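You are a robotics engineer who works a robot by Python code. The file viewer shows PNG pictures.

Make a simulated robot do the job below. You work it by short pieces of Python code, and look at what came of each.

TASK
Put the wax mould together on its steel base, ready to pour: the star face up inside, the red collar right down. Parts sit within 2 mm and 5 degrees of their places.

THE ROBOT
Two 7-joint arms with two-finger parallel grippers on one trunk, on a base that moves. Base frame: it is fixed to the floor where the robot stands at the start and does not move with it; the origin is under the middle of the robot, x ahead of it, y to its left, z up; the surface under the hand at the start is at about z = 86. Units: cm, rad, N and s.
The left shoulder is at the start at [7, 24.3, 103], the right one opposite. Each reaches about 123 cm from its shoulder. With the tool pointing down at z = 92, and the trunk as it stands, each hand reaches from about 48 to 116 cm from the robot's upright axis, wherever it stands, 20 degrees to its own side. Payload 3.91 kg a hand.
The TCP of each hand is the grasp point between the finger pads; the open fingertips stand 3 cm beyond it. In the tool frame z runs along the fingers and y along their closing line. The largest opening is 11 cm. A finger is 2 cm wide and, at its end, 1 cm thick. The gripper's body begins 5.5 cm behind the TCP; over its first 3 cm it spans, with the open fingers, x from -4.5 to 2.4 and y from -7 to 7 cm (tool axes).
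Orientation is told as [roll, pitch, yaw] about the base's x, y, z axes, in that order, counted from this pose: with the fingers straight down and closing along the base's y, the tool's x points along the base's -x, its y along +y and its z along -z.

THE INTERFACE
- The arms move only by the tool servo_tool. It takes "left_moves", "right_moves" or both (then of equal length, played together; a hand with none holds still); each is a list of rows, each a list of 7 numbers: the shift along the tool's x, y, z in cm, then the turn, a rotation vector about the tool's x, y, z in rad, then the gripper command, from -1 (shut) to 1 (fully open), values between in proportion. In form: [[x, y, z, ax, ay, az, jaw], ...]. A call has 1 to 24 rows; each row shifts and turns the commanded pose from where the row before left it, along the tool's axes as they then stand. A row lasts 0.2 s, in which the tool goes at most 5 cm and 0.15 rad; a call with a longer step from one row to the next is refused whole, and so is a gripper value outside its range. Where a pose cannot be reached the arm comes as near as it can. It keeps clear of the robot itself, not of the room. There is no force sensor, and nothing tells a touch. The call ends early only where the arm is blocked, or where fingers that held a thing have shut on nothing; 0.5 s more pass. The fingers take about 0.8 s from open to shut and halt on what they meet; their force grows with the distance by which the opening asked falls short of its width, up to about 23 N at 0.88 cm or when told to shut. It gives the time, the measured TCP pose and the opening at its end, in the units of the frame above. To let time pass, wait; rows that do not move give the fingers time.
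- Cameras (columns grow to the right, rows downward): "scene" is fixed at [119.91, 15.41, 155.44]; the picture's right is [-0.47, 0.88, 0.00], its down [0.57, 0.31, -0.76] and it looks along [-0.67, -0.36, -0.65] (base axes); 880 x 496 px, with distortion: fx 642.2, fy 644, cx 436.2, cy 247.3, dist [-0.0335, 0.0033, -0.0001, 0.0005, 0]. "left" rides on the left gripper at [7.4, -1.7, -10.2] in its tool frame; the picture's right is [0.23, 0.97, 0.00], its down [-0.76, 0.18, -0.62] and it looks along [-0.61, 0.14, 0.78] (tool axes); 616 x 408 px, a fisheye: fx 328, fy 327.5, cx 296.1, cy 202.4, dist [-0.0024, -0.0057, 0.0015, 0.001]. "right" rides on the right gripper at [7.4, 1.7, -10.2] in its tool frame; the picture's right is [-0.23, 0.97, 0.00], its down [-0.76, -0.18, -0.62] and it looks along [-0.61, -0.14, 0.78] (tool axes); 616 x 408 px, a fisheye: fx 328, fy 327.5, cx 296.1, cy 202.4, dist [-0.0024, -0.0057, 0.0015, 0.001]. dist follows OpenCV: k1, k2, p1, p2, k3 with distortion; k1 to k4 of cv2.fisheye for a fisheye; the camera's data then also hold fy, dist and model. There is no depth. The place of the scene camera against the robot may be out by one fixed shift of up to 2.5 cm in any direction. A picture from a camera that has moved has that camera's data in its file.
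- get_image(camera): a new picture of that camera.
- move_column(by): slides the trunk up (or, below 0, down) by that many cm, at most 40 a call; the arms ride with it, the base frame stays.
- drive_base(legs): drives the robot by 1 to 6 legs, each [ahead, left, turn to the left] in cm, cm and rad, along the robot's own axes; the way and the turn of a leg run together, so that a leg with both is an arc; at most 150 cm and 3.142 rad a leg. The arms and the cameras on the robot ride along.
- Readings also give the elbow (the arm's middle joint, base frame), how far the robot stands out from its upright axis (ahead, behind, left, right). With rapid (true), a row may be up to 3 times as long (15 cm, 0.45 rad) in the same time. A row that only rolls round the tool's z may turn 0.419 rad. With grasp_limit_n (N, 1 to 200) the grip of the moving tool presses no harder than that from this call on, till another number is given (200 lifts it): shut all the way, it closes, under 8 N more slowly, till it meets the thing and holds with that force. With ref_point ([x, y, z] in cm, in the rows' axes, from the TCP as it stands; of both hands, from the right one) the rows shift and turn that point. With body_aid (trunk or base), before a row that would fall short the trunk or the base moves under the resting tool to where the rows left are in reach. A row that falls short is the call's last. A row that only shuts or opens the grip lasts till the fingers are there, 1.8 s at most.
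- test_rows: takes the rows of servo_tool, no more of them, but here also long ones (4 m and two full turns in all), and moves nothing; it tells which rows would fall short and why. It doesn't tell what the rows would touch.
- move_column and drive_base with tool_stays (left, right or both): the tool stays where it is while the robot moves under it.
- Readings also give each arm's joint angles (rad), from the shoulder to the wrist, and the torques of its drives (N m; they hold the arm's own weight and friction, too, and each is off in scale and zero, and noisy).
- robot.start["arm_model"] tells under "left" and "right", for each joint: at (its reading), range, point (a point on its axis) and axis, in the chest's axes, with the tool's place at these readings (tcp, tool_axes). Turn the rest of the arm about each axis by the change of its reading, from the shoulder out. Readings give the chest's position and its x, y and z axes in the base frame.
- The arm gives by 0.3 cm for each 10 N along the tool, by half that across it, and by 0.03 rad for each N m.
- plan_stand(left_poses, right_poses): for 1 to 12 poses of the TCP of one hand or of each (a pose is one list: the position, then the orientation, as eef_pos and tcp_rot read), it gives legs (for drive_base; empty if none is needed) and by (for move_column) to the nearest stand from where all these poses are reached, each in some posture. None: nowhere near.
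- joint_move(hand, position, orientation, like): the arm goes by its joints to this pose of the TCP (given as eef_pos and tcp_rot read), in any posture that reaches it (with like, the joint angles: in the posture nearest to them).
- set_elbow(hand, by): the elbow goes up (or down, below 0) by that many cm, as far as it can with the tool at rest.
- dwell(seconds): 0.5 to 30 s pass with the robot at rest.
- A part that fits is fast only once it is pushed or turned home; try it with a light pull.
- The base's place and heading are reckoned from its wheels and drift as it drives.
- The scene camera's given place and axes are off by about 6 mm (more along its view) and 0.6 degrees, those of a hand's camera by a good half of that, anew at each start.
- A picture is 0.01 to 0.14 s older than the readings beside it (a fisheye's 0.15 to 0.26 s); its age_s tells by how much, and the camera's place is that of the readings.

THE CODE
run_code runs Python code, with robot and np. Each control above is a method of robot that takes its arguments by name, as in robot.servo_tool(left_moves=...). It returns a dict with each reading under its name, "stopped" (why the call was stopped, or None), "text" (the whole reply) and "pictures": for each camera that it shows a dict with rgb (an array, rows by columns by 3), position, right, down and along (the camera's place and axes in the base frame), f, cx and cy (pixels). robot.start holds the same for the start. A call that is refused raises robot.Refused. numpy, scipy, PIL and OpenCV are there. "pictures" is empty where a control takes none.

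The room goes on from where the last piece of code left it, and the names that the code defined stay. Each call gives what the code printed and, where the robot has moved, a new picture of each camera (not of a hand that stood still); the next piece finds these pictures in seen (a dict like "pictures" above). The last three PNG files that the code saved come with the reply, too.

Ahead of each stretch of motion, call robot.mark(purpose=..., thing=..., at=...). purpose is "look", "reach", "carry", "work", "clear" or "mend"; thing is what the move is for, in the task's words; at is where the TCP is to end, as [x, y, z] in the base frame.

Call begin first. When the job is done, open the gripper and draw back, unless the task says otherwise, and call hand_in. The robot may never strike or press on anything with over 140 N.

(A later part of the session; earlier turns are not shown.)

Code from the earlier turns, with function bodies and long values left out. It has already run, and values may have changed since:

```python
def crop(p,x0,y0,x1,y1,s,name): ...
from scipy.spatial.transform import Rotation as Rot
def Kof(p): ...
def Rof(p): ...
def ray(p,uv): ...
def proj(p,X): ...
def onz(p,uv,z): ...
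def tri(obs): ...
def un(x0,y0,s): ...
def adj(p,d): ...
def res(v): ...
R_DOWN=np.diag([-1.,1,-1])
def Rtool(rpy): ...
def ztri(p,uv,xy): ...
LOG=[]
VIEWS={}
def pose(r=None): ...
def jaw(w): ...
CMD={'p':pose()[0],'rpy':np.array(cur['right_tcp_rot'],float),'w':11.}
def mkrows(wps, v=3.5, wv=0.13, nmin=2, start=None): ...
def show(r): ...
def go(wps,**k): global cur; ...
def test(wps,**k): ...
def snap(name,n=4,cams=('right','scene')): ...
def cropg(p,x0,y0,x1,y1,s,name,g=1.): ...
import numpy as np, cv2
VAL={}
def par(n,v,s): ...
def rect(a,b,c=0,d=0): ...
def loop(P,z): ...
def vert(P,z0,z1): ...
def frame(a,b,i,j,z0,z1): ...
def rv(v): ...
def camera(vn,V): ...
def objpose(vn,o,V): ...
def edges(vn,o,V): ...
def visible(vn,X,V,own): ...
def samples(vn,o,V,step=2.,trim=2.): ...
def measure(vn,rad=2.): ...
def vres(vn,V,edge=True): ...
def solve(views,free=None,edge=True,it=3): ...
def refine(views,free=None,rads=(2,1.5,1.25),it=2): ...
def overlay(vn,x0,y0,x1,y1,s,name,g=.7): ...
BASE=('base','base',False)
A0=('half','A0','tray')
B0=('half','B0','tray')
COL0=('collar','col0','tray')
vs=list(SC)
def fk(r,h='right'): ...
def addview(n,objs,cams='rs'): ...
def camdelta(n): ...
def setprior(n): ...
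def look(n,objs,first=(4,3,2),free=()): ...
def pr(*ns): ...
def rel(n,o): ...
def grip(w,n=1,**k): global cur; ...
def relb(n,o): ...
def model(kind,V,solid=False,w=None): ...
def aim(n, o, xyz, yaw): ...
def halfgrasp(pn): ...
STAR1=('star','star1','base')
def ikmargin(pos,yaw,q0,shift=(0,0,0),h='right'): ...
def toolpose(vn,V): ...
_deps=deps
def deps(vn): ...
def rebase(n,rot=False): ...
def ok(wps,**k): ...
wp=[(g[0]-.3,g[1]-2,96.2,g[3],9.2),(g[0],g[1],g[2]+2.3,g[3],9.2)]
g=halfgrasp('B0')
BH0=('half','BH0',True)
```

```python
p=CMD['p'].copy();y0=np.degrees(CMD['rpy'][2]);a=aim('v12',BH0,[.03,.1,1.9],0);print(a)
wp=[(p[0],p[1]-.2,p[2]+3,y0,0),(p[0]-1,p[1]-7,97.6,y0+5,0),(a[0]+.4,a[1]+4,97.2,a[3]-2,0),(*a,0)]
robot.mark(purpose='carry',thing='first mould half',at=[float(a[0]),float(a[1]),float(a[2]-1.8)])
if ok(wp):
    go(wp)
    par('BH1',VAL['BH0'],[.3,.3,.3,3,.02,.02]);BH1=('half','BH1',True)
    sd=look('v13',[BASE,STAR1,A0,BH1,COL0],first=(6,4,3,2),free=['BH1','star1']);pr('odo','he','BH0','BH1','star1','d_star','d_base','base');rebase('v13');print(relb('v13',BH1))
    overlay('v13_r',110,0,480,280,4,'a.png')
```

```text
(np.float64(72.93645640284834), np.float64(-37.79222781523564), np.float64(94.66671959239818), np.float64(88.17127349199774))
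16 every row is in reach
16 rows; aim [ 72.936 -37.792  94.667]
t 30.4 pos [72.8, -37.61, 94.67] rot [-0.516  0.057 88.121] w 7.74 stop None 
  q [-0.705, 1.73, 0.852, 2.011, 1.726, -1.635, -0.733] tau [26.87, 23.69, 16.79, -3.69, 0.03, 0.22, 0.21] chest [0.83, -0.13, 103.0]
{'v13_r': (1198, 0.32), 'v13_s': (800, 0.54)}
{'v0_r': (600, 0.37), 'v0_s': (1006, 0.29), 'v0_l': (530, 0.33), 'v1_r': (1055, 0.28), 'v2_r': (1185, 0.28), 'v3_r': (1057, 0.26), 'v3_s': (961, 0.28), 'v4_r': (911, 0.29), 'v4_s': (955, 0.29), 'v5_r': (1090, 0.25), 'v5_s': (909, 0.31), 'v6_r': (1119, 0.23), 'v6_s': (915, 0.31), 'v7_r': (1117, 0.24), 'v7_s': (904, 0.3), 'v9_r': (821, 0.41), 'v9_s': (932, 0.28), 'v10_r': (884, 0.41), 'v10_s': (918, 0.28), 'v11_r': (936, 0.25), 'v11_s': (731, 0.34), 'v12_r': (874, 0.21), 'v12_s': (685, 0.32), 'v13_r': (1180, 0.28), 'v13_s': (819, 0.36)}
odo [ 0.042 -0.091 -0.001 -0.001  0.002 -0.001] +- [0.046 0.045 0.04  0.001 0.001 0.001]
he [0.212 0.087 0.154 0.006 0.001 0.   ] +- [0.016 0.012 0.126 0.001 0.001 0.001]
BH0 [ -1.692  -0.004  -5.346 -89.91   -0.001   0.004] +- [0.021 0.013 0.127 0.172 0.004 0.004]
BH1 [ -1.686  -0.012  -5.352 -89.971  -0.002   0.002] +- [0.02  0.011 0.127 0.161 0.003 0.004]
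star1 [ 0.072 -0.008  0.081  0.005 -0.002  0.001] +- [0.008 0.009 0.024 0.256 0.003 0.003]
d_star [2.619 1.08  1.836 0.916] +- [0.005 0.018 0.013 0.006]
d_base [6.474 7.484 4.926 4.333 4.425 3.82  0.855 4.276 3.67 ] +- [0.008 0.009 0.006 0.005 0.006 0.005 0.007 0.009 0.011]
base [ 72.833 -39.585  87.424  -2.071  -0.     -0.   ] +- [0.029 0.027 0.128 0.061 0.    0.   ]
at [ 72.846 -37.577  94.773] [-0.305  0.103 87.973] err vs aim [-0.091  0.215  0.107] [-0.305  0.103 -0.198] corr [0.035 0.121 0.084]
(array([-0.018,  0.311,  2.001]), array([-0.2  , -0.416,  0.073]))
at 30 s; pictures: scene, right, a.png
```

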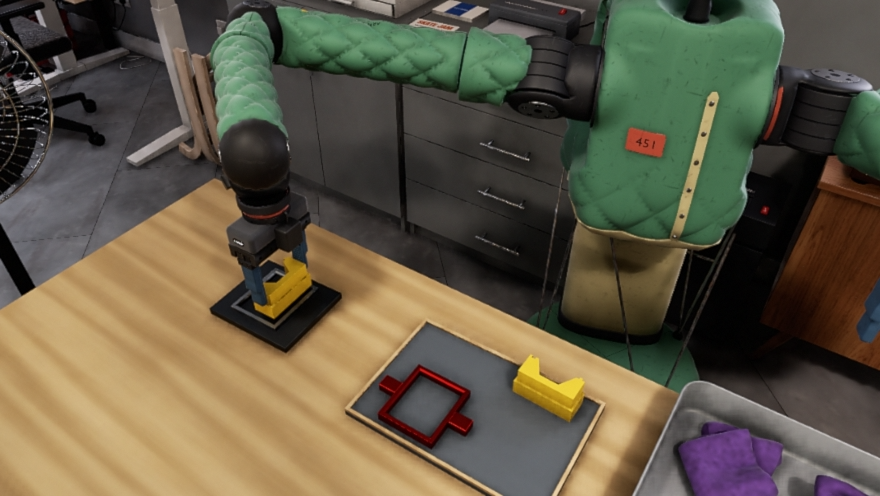

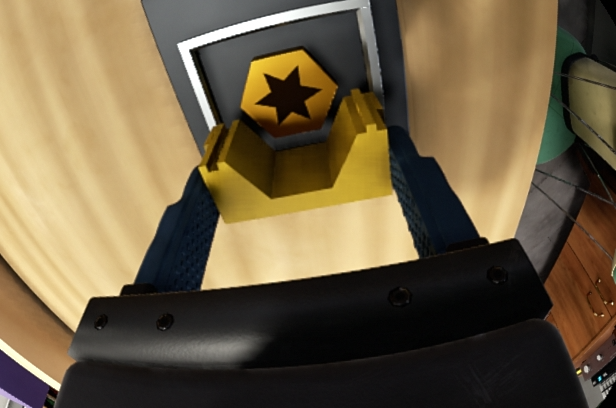

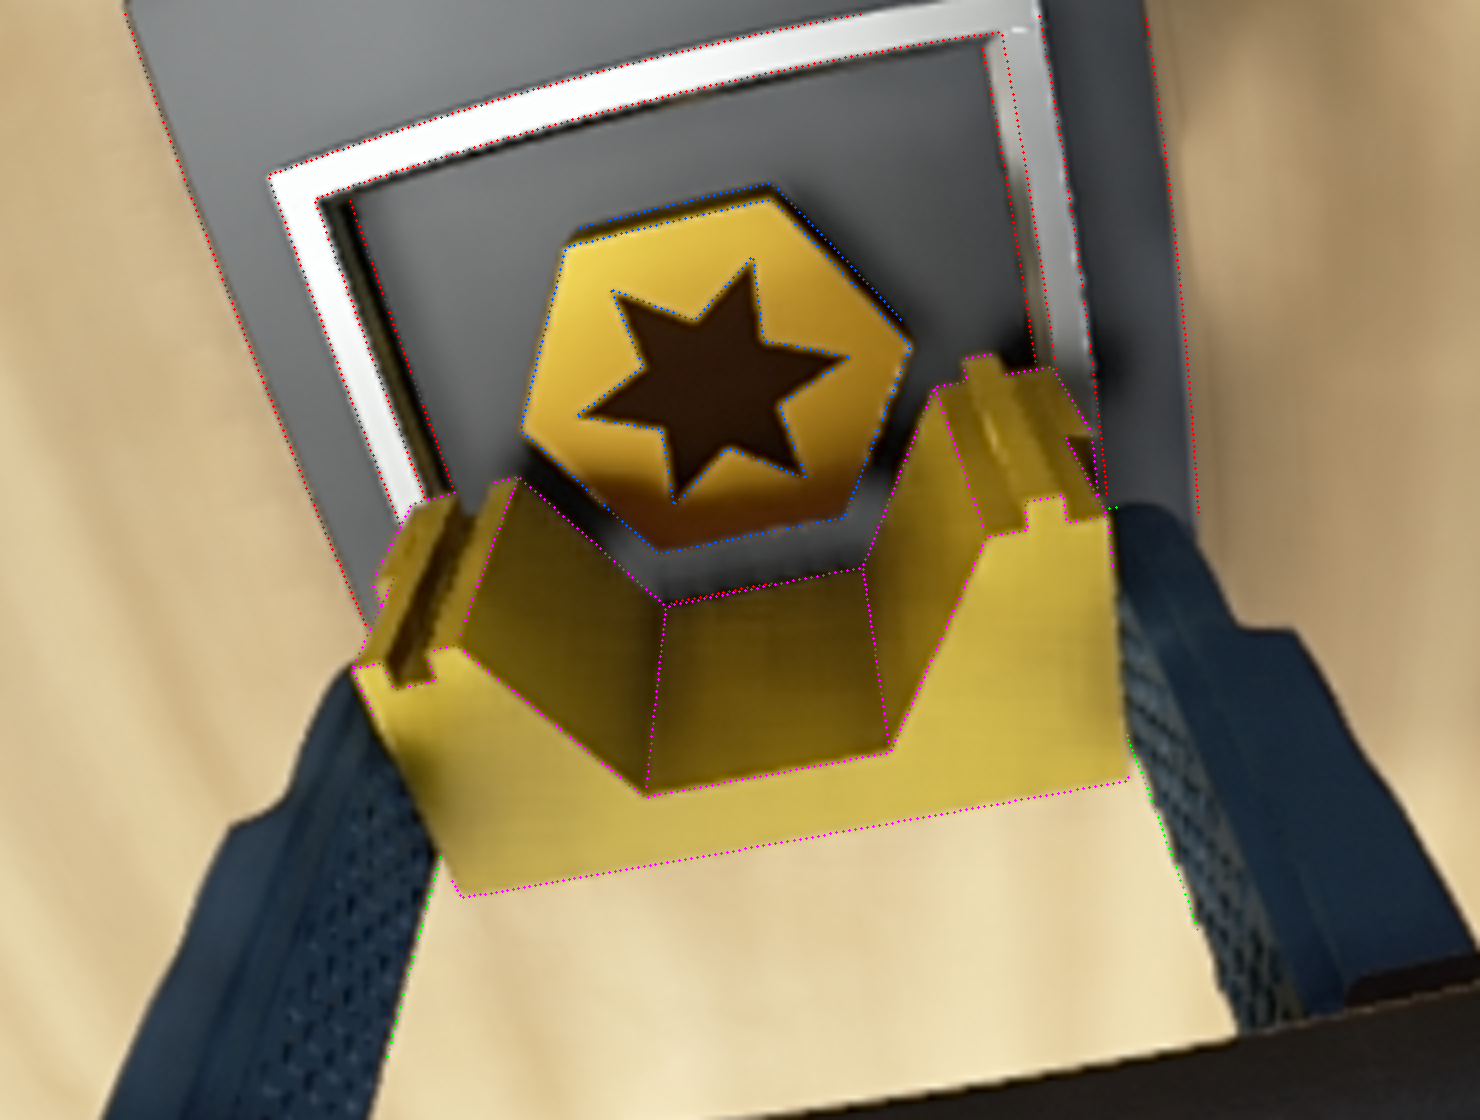

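```python
for v in ('v4_s','v6_s','v10_s','v12_s'): vs.remove(v)
go([(*aim('v13',BH1,[.02,.16,1.05],0),0)],v=.4)
sd=look('v14',[BASE,STAR1,A0,BH1,COL0],first=(5,3,2));pr('BH1','star1','base');rebase('v14');print(relb('v14',BH1))
overlay('v14_r',110,0,480,280,4,'a.png')
```

```text
4 rows; aim [ 72.88  -37.729  93.823]
t 31.6 pos [72.99, -37.84, 93.8] rot [-0.401 -0.057 88.006] w 7.74 stop None 
  q [-0.712, 1.728, 0.841, 2.007, 1.721, -1.621, -0.737] tau [28.53, 22.6, 16.34, -3.79, 0.04, 0.04, 0.25] chest [0.83, -0.11, 103.0]
{'v14_r': (1124, 0.39), 'v14_s': (794, 0.67)}
{'v0_r': (598, 0.38), 'v0_s': (993, 0.29), 'v0_l': (528, 0.3), 'v1_r': (1077, 0.28), 'v2_r': (1190, 0.28), 'v3_r': (1054, 0.25), 'v3_s': (950, 0.29), 'v4_r': (911, 0.29), 'v5_r': (1087, 0.24), 'v5_s': (898, 0.31), 'v6_r': (1117, 0.23), 'v7_r': (1130, 0.25), 'v7_s': (887, 0.3), 'v9_r': (937, 0.37), 'v9_s': (927, 0.29), 'v10_r': (944, 0.35), 'v11_r': (964, 0.22), 'v11_s': (716, 0.31), 'v12_r': (930, 0.21), 'v13_r': (1171, 0.27), 'v13_s': (808, 0.34), 'v14_r': (1109, 0.32), 'v14_s': (758, 0.32)}
BH1 [ -1.686  -0.012  -5.357 -89.983  -0.002   0.002] +- [0.018 0.009 0.126 0.123 0.003 0.003]
star1 [ 0.068 -0.017  0.074  0.01  -0.001  0.001] +- [0.007 0.01  0.026 0.188 0.003 0.003]
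base [ 72.835 -39.585  87.425  -2.085  -0.     -0.   ] +- [0.029 0.027 0.128 0.06  0.    0.   ]
at [ 73.008 -37.875  93.784] [-0.234 -0.025 87.937] err vs aim [ 0.128 -0.146 -0.038] [-0.234 -0.025 -0.16 ] corr [ 0.003  0.046 -0.025]
(array([0.146, 0.032, 1.002]), array([-0.073, -0.368,  0.04 ]))
at 32 s; pictures: scene, right, a.png
```

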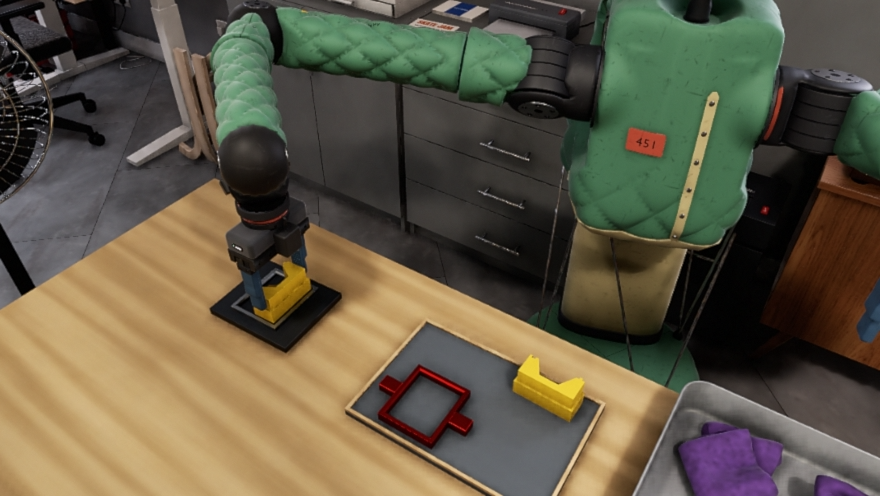

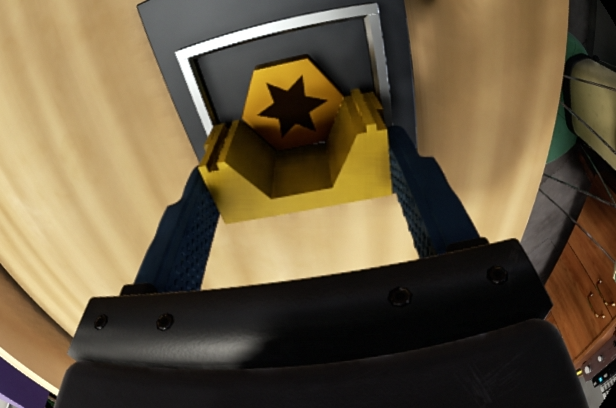

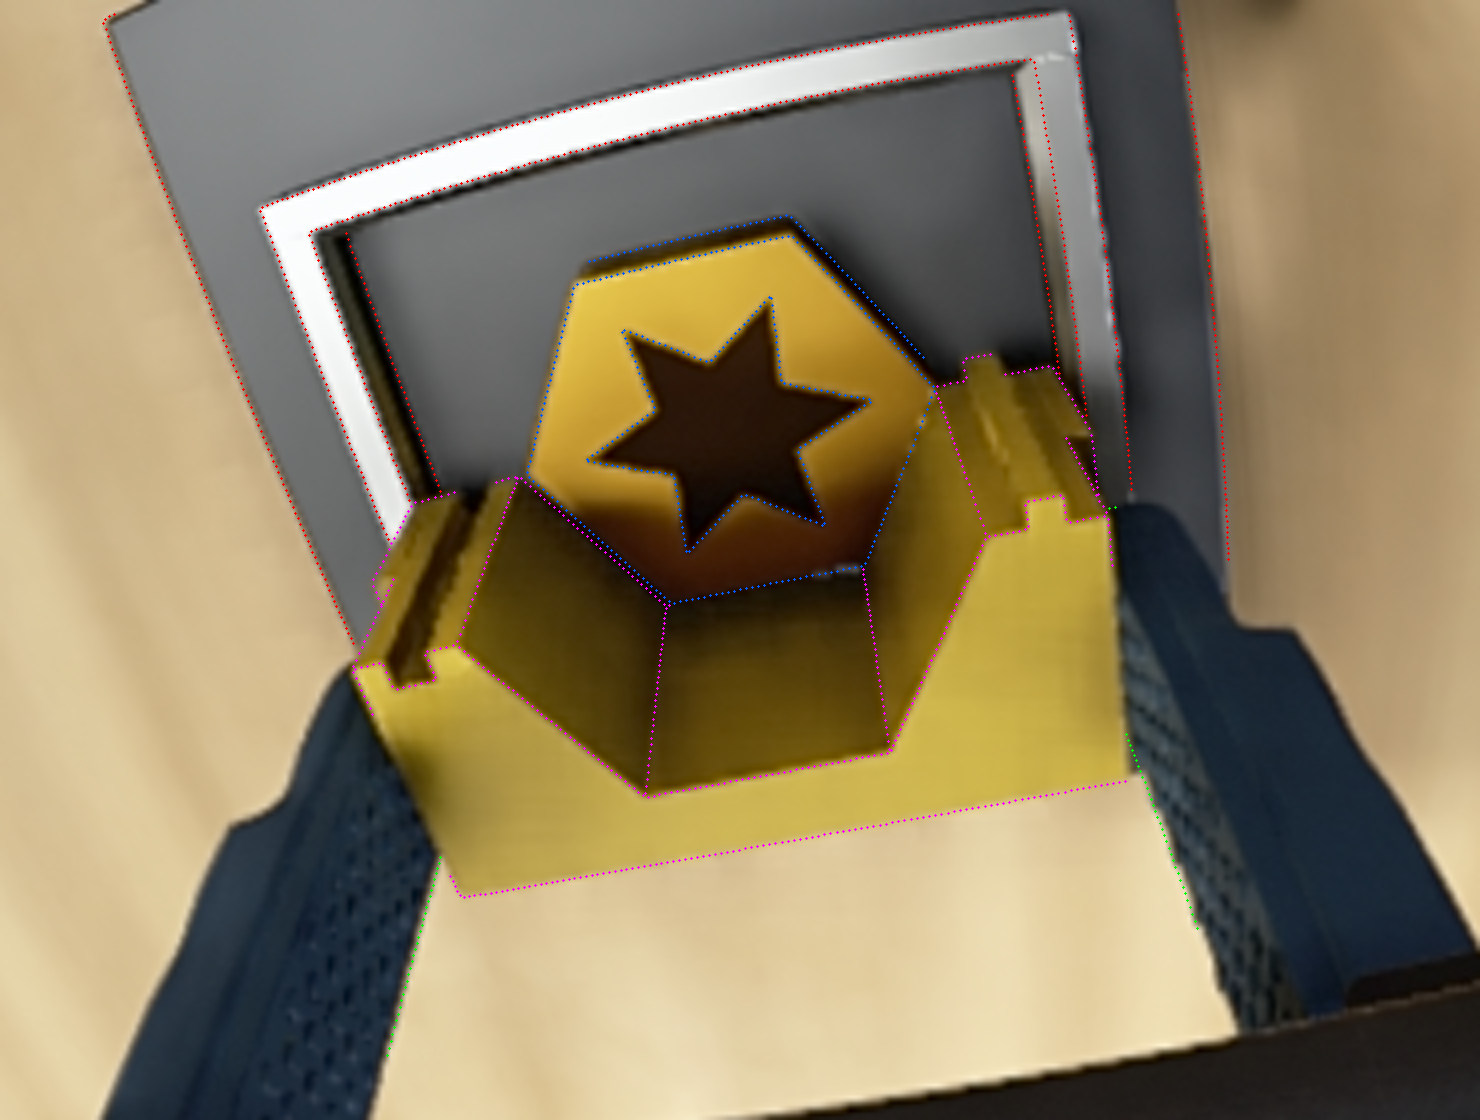

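```python
go([(*aim('v14',BH1,[.04,.055,.75],0),0),(*aim('v14',BH1,[.03,.05,-.05],0),0)],v=.25)
par('BH2',VAL['BH1'],[.3,.3,.3,3,.03,.03]);BH2=('half','BH2',True)
par('star2',VAL['star1'],[.3,.3,.05,5,.01,.01]);STAR2=('star','star2','base')
sd=look('v15',[BASE,STAR2,A0,BH2,COL0],first=(5,3,2),free=['BH2','star2']);pr('BH1','BH2','star2','base');rebase('v15');print(relb('v15',BH2))
overlay('v15_r',110,0,480,280,4,'a.png');overlay('v15_s',200,240,350,360,8,'b.png',.55)
```

```text
6 rows; aim [ 72.894 -37.853  92.732]
t 33.3 pos [72.85, -37.82, 93.01] rot [ 0.    -0.057 88.006] w 7.74 stop None 
  q [-0.717, 1.726, 0.831, 2.009, 1.717, -1.611, -0.738] tau [24.06, 22.39, 14.0, -3.36, 0.0, 0.41, 0.2] chest [0.8, -0.1, 103.01]
{'v15_r': (1196, 0.34), 'v15_s': (737, 0.64)}
{'v0_r': (600, 0.38), 'v0_s': (995, 0.28), 'v0_l': (530, 0.3), 'v1_r': (1080, 0.29), 'v2_r': (1192, 0.28), 'v3_r': (1054, 0.25), 'v3_s': (944, 0.27), 'v4_r': (911, 0.29), 'v5_r': (1088, 0.25), 'v5_s': (899, 0.3), 'v6_r': (1116, 0.23), 'v7_r': (1125, 0.25), 'v7_s': (890, 0.29), 'v9_r': (933, 0.38), 'v9_s': (924, 0.27), 'v10_r': (942, 0.35), 'v11_r': (966, 0.23), 'v11_s': (712, 0.28), 'v12_r': (930, 0.21), 'v13_r': (1170, 0.27), 'v13_s': (806, 0.32), 'v14_r': (1106, 0.31), 'v14_s': (759, 0.31), 'v15_r': (1193, 0.29), 'v15_s': (747, 0.31)}
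BH1 [ -1.686  -0.012  -5.357 -89.988  -0.002   0.002] +- [0.017 0.009 0.117 0.123 0.003 0.003]
BH2 [ -1.698  -0.01   -5.354 -89.948  -0.002   0.007] +- [0.029 0.018 0.118 0.23  0.006 0.005]
star2 [ 0.035 -0.056  0.081  0.234 -0.001  0.007] +- [0.013 0.015 0.034 0.277 0.008 0.008]
base [ 72.833 -39.585  87.429  -2.096  -0.     -0.   ] +- [0.029 0.027 0.118 0.06  0.    0.   ]
at [ 72.87  -37.916  92.86 ] [ 0.121 -0.085 87.956] err vs aim [-0.025 -0.063  0.128] [ 0.121 -0.085 -0.102] corr [-0.003 -0.009 -0.132]
(array([-0.024, -0.021,  0.075]), array([-0.289,  0.021,  0.104]))
at 33 s; pictures: scene, right, a.png, b.png
```

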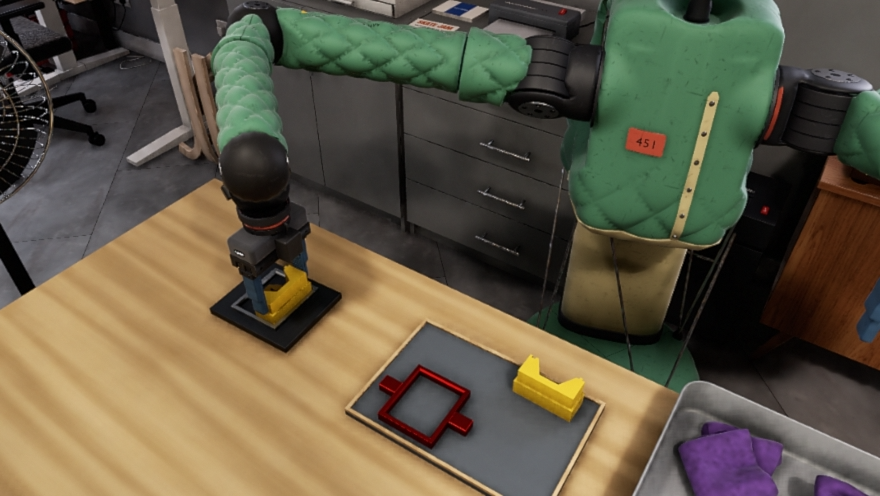

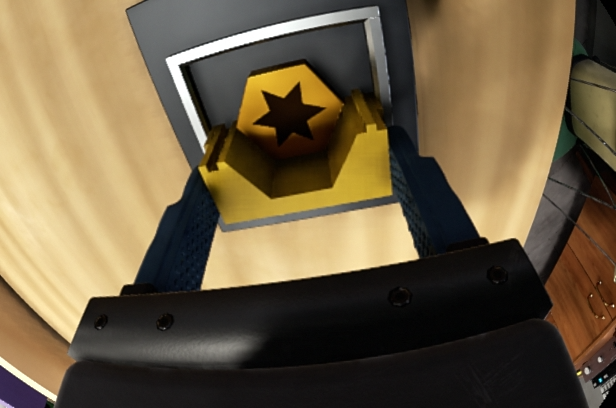

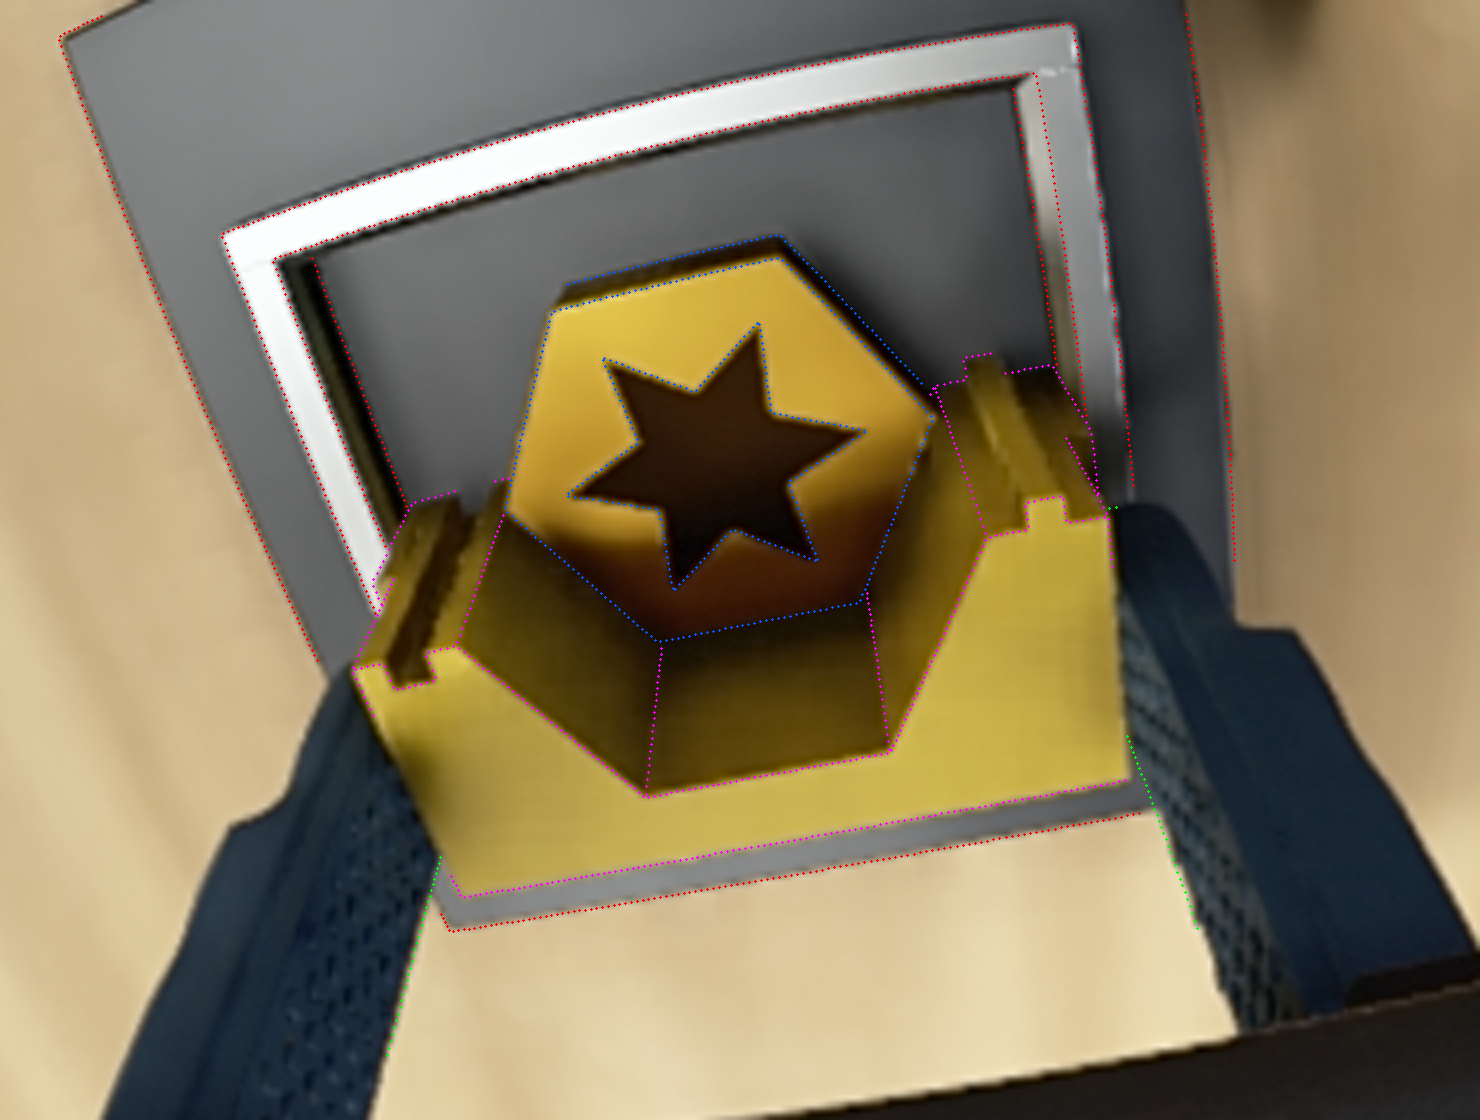

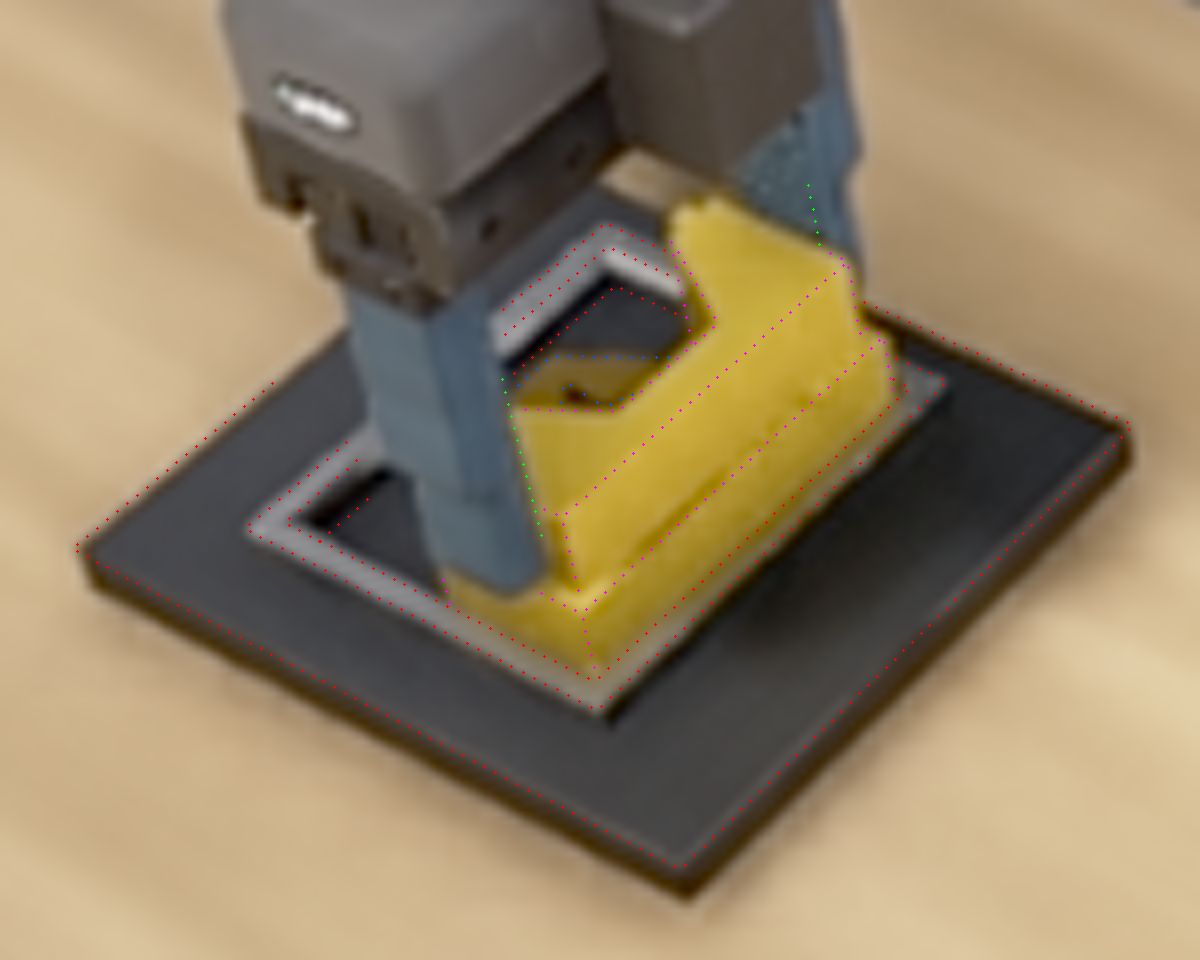

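```python
p=CMD['p'].copy();y0=np.degrees(CMD['rpy'][2]);g=halfgrasp('A0');print(g)
wp=[(p[0],p[1],p[2]+2.6,y0,9.1),(p[0]-.5,p[1]+5,97.3,y0-10,9.1),(g[0]+.3,g[1]-3,97,g[3]+5,9.1),(g[0],g[1],g[2]+2.3,g[3],9.1)]
if ok(wp):
    robot.mark(purpose='clear',thing='first mould half',at=[float(x) for x in p+[0,0,3]])
    cur=robot.servo_tool(right_moves=[[0,0,-.08,0,0,0,jaw(9.1)],[0,0,-.06,0,0,0,jaw(9.1)],[0,0,0,0,0,0,jaw(9.1)]]);LOG.append(cur);show(cur);CMD['w']=9.1
    assert cur['right_width']>8.7
    robot.mark(purpose='reach',thing='second mould half',at=list(g[:3]))
    go(wp)
    par('B1',[-.02,-.02,.075,0,0,0],[.3,.3,.03,3,.002,.002]);B1=('half','B1','base')
    sd=look('v16',[BASE,STAR2,A0,B1,COL0],first=(6,4,3,2),free=['B1']);pr('B1','A0','he');rebase('v16');print(rel('v16',A0))
    overlay('v16_r',110,0,480,280,3,'a.png');overlay('v16_s',200,240,350,360,8,'b.png',.55)
```

```text
(69.17966697353148, 2.6582459253867374, 92.23532959521687, -6.4132425306535765)
18 every row is in reach
t 34.2 pos [72.85, -37.7, 92.88] rot [ 0.115 -0.057 88.006] w 9.18 stop None 
  q [-0.716, 1.726, 0.829, 2.011, 1.717, -1.611, -0.738] tau [27.35, 22.52, 15.72, -4.08, 0.21, 0.18, 0.13] chest [0.82, -0.1, 103.0]
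18 rows; aim [69.18   2.658 94.535]
t 38.7 pos [69.23, 3.0, 94.5] rot [ 0.    -0.172 -6.761] w 9.18 stop None 
  q [-0.857, 2.492, 0.913, 2.025, 2.007, -1.197, 1.47] tau [48.56, 8.78, 13.83, -6.81, 0.04, 0.32, 0.19] chest [1.0, 0.27, 103.02]
{'v16_r': (607, 0.42), 'v16_s': (821, 0.64)}
{'v0_r': (599, 0.38), 'v0_s': (991, 0.27), 'v0_l': (530, 0.3), 'v1_r': (1081, 0.3), 'v2_r': (1195, 0.28), 'v3_r': (1054, 0.25), 'v3_s': (944, 0.26), 'v4_r': (911, 0.29), 'v5_r': (1089, 0.25), 'v5_s': (893, 0.28), 'v6_r': (1116, 0.23), 'v7_r': (1129, 0.25), 'v7_s': (885, 0.27), 'v9_r': (930, 0.37), 'v9_s': (921, 0.26), 'v10_r': (942, 0.35), 'v11_r': (966, 0.23), 'v11_s': (711, 0.27), 'v12_r': (930, 0.21), 'v13_r': (1169, 0.27), 'v13_s': (803, 0.31), 'v14_r': (1106, 0.31), 'v14_s': (755, 0.29), 'v15_r': (1192, 0.29), 'v15_s': (744, 0.29), 'v16_r': (594, 0.3), 'v16_s': (840, 0.28)}
B1 [-0.011  0.021  0.069  0.096 -0.    -0.   ] +- [0.037 0.037 0.025 0.601 0.002 0.002]
A0 [ 67.293   2.879   0.001 -96.416  -0.     -0.   ] +- [0.035 0.035 0.003 0.063 0.    0.   ]
he [0.215 0.099 0.146 0.006 0.001 0.001] +- [0.015 0.011 0.116 0.001 0.001 0.001]
at [69.246  2.915 94.523] [-0.088 -0.054 -6.711] err vs aim [ 0.067  0.257 -0.013] [-0.088 -0.054 -0.298] corr [-0.045  0.008  0.039]
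(array([-1.943, -0.252, -7.567]), array([ -0.053,   0.087, -89.705]))
at 39 s; pictures: scene, right, a.png, b.png
```

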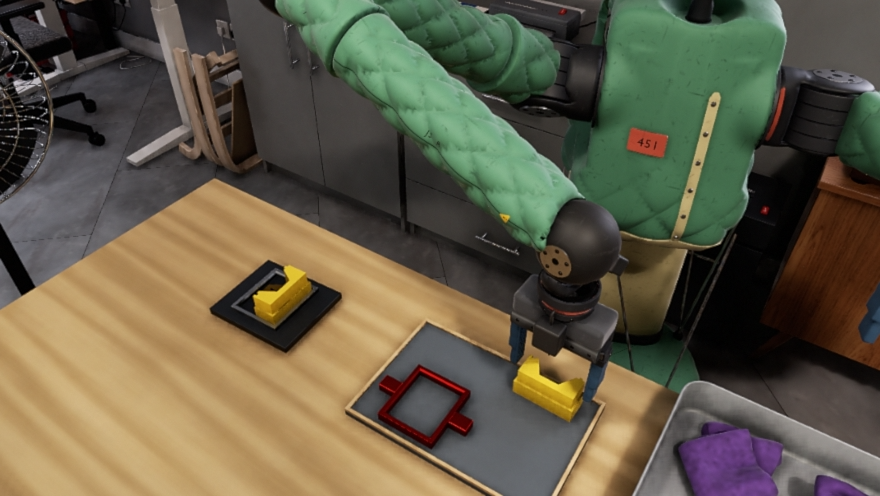

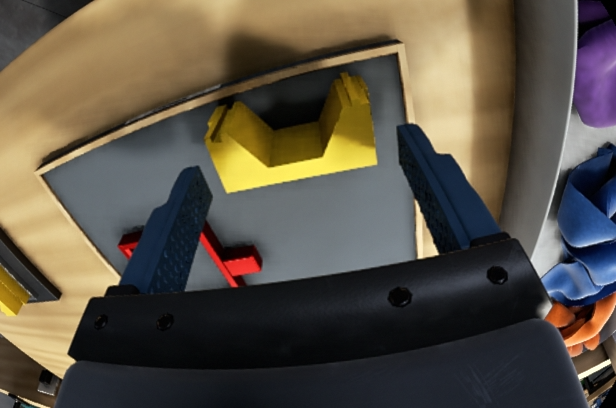

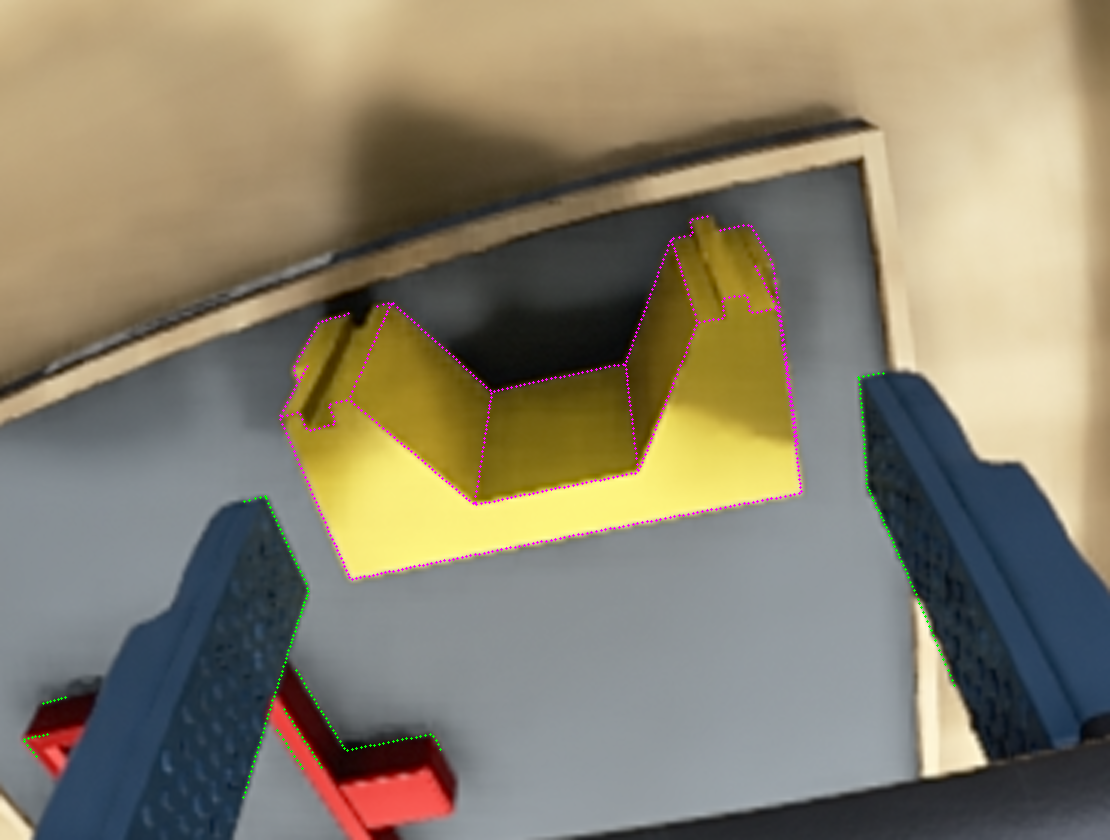

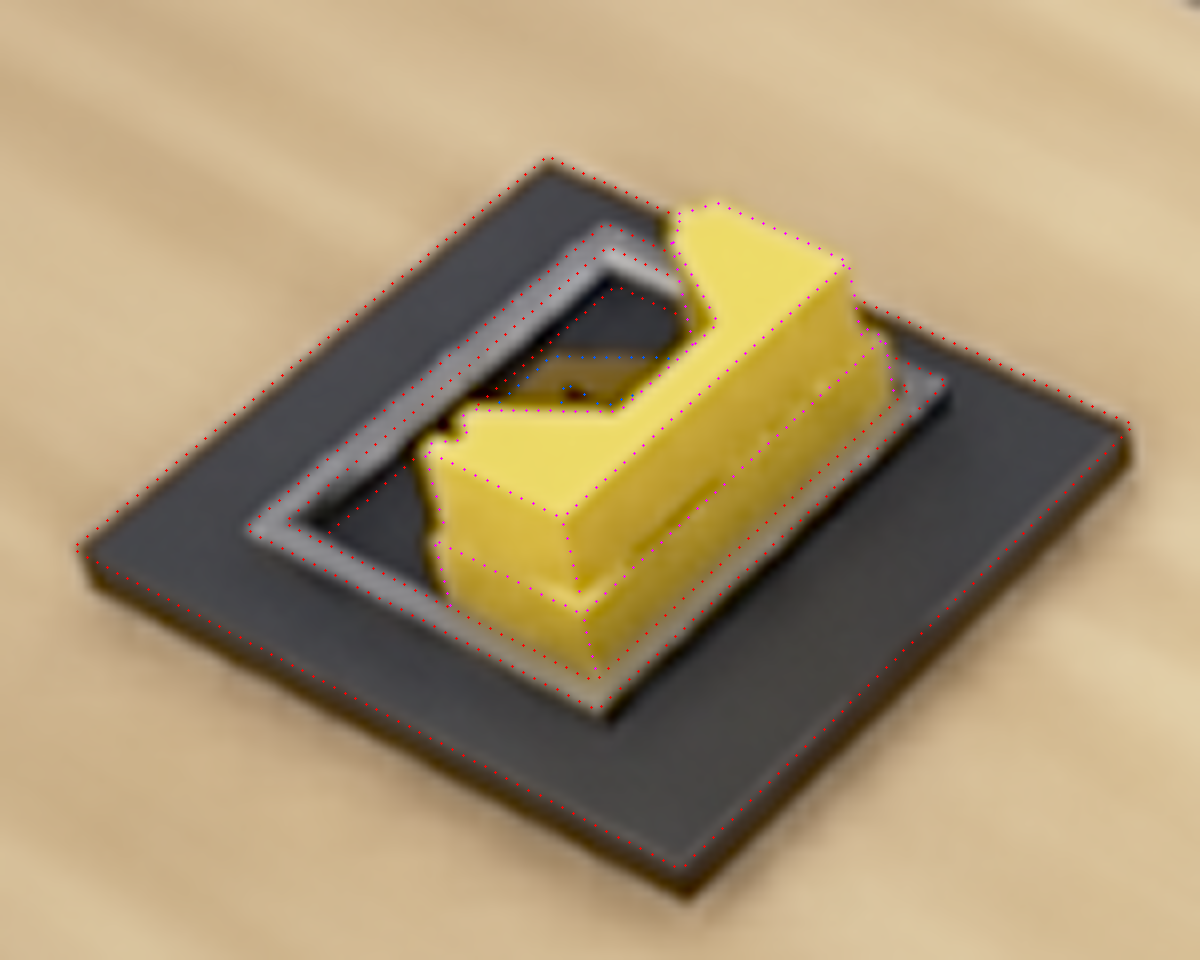

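```python
g=np.array(halfgrasp('A0'));g[:2]+=.55*(CMD['p'][:2]-g[:2]);go([(*g,9.1)],v=.9);grip(0,grasp_limit_n=20)
par('AH0',[-1.9,0,-5.3,-90,0,0],[.5,.5,.5,3,.02,.02]);AH0=('half','AH0',True)
sd=look('v17',[BASE,STAR2,AH0,B1,COL0],first=(6,4,3,2),free=['AH0']);pr('AH0');rebase('v17')
p=CMD['p'].copy();y0=np.degrees(CMD['rpy'][2]);a=aim('v17',AH0,[0,-1.2,1.7],180);print(a)
wp=[(p[0],p[1]-.2,p[2]+3,y0,0),(p[0]+.6,p[1]-7,99,y0-15,0),(a[0],a[1]+4,100.2,a[3]+2,0),(a[0],a[1],98.5,a[3],0),(*a,0)]
print(ok(wp,v=3.2))
```

```text
4 rows; aim [69.217  2.803 92.232]
t 39.9 pos [69.21, 2.61, 92.39] rot [ 0.    -0.172 -6.761] w 9.18 stop None 
  q [-0.873, 2.494, 0.894, 2.035, 1.979, -1.166, 1.48] tau [49.26, 7.85, 13.26, -6.53, 0.02, 0.37, 0.07] chest [1.0, 0.26, 103.02]
t 40.9 pos [69.21, 2.63, 92.34] rot [-0.057 -0.172 -6.761] w 7.76 stop None 
  q [-0.874, 2.494, 0.892, 2.033, 1.981, -1.168, 1.48] tau [47.48, 8.63, 13.27, -7.13, 0.04, 0.44, 0.18] chest [0.98, 0.25, 103.02]
{'v17_r': (483, 0.38), 'v17_s': (772, 0.66)}
{'v0_r': (599, 0.38), 'v0_s': (989, 0.26), 'v0_l': (530, 0.3), 'v1_r': (1079, 0.29), 'v2_r': (1197, 0.28), 'v3_r': (1058, 0.25), 'v3_s': (944, 0.25), 'v4_r': (911, 0.29), 'v5_r': (1090, 0.25), 'v5_s': (894, 0.28), 'v6_r': (1117, 0.24), 'v7_r': (1131, 0.25), 'v7_s': (885, 0.26), 'v9_r': (929, 0.37), 'v9_s': (921, 0.25), 'v10_r': (941, 0.36), 'v11_r': (966, 0.23), 'v11_s': (711, 0.26), 'v12_r': (930, 0.21), 'v13_r': (1170, 0.27), 'v13_s': (805, 0.31), 'v14_r': (1106, 0.31), 'v14_s': (757, 0.28), 'v15_r': (1193, 0.29), 'v15_s': (748, 0.29), 'v16_r': (595, 0.3), 'v16_s': (839, 0.27), 'v17_r': (473, 0.31), 'v17_s': (792, 0.28)}
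AH0 [ -1.932  -0.01   -5.273 -89.735  -0.      0.001] +- [0.018 0.01  0.114 0.15  0.003 0.004]
at [69.222  2.626 92.26 ] [-0.131 -0.017 -6.766] err vs aim [ 0.005 -0.177  0.027] [-0.131 -0.017 -0.35 ] corr [-0.039  0.079 -0.059]
(np.float64(72.7269060950322), np.float64(-42.71377892338342), np.float64(94.40028342998191), np.float64(-92.00704641485022))
21 every row is in reach
True
at 41 s; pictures: scene, right
```

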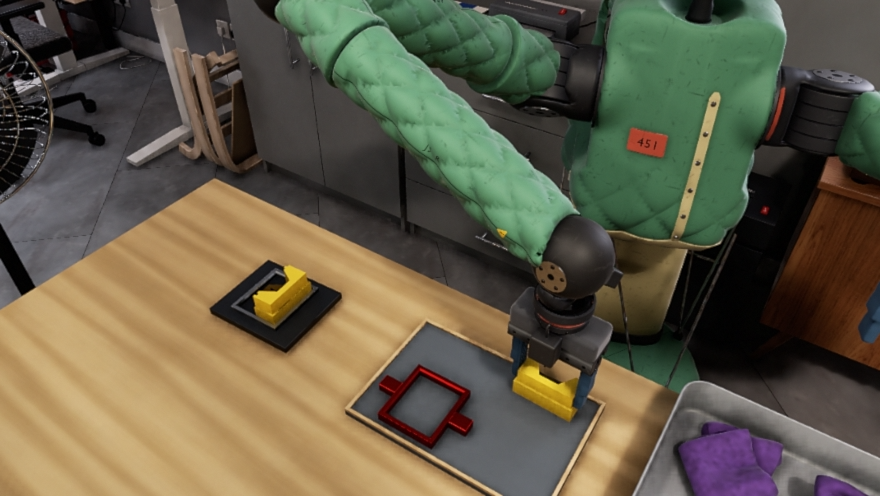

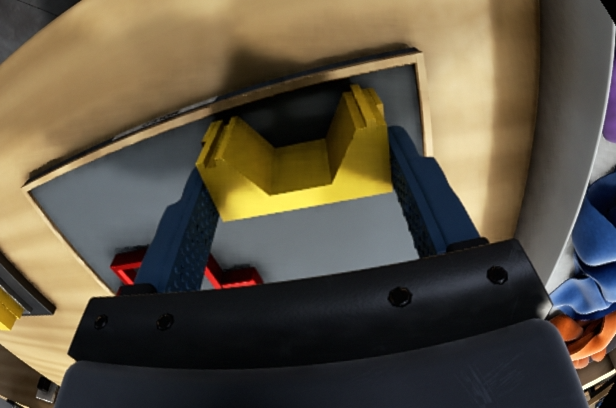

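```python
def trace(rows):
    t,T=CMD['p'].copy(),Rtool(CMD['rpy']);o=[]
    for r in rows: t=t+T@r[:3];T=T@rv(r[3:6]);o.append(t)
    return np.array(o)
wp=[(p[0],p[1]-.2,p[2]+3,y0,0),(p[0]+.6,p[1]-7,99,y0-15,0),(a[0],a[1]+4,100.6,a[3]+2,0),(a[0],a[1],98.8,a[3],0),(*a,0)]
tr=trace(mkrows(wp,v=2.9)[0]);print(tr[-8:])
assert all(q[1]<a[1]+.15 for q in tr[-8:] if q[2]<98.3) and ok(wp,v=2.9)
robot.mark(purpose='carry',thing='second mould half',at=[72.77,-41.53,92.8])
go(wp,v=2.9)
for v in ('v3_s','v11_s','v14_s','v17_s'): vs.remove(v)
par('AH1',VAL['AH0'],[.3,.3,.3,3,.02,.02]);AH1=('half','AH1',True)
sd=look('v18',[BASE,STAR2,AH1,B1,COL0],first=(6,4,3,2),free=['AH1']);pr('odo','he','AH0','AH1','B1','star2','base');rebase('v18');print(relb('v18',AH1))
overlay('v18_r',110,0,480,280,4,'a.png');overlay('v18_s',200,220,350,360,7,'b.png',.7)
```

```text
[[ 72.645 -34.698 100.581]
 [ 72.718 -37.423 100.598]
 [ 72.727 -40.353 100.325]
 [ 72.727 -42.68   98.971]
 [ 72.727 -42.714  97.429]
 [ 72.727 -42.714  95.856]
 [ 72.727 -42.714  94.777]
 [ 72.727 -42.714  94.4  ]]
24 every row is in reach
24 rows; aim [ 72.727 -42.714  94.4  ]
t 46.8 pos [72.58, -42.67, 94.47] rot [  0.115   0.057 -92.132] w 7.76 stop None 
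  q [-0.293, 1.703, 0.421, 1.981, 1.73, -1.625, 2.316] tau [25.16, 29.83, 16.67, -3.72, 0.12, 0.31, 0.21] chest [0.83, -0.09, 103.03]
{'v18_r': (1258, 0.29), 'v18_s': (645, 0.62)}
{'v0_r': (600, 0.38), 'v0_s': (989, 0.26), 'v0_l': (530, 0.3), 'v1_r': (1082, 0.29), 'v2_r': (1198, 0.28), 'v3_r': (1056, 0.25), 'v4_r': (910, 0.29), 'v5_r': (1088, 0.25), 'v5_s': (893, 0.27), 'v6_r': (1116, 0.24), 'v7_r': (1131, 0.26), 'v7_s': (884, 0.27), 'v9_r': (931, 0.37), 'v9_s': (920, 0.26), 'v10_r': (942, 0.35), 'v11_r': (966, 0.23), 'v12_r': (930, 0.21), 'v13_r': (1170, 0.27), 'v13_s': (805, 0.31), 'v14_r': (1100, 0.3), 'v15_r': (1191, 0.29), 'v15_s': (741, 0.29), 'v16_r': (595, 0.3), 'v16_s': (837, 0.27), 'v17_r': (472, 0.31), 'v18_r': (1299, 0.23), 'v18_s': (682, 0.33)}
odo [ 0.03  -0.085 -0.037 -0.     0.001 -0.001] +- [0.035 0.035 0.033 0.001 0.001 0.001]
he [0.217 0.093 0.146 0.006 0.001 0.001] +- [0.014 0.01  0.106 0.    0.001 0.001]
AH0 [ -1.927  -0.014  -5.28  -89.771  -0.001  -0.001] +- [0.019 0.011 0.107 0.171 0.004 0.004]
AH1 [ -1.93   -0.018  -5.277 -89.875  -0.003  -0.001] +- [0.019 0.01  0.107 0.16  0.003 0.004]
B1 [0.006 0.02  0.066 0.141 0.    0.   ] +- [0.011 0.01  0.016 0.1   0.002 0.002]
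star2 [ 0.03  -0.047  0.061  0.256  0.001  0.005] +- [0.009 0.01  0.021 0.195 0.007 0.007]
base [ 72.833 -39.59   87.423  -2.079  -0.     -0.   ] +- [0.028 0.026 0.108 0.056 0.    0.   ]
at [ 72.578 -42.632  94.305] [  0.108   0.007 -92.242] err vs aim [-0.149  0.082 -0.096] [ 0.108  0.007 -0.235] corr [-0.005  0.121 -0.14 ]
(array([-0.147, -1.119,  1.606]), array([  0.055,  -0.072, 179.962]))
at 47 s; pictures: scene, right, a.png, b.png
```

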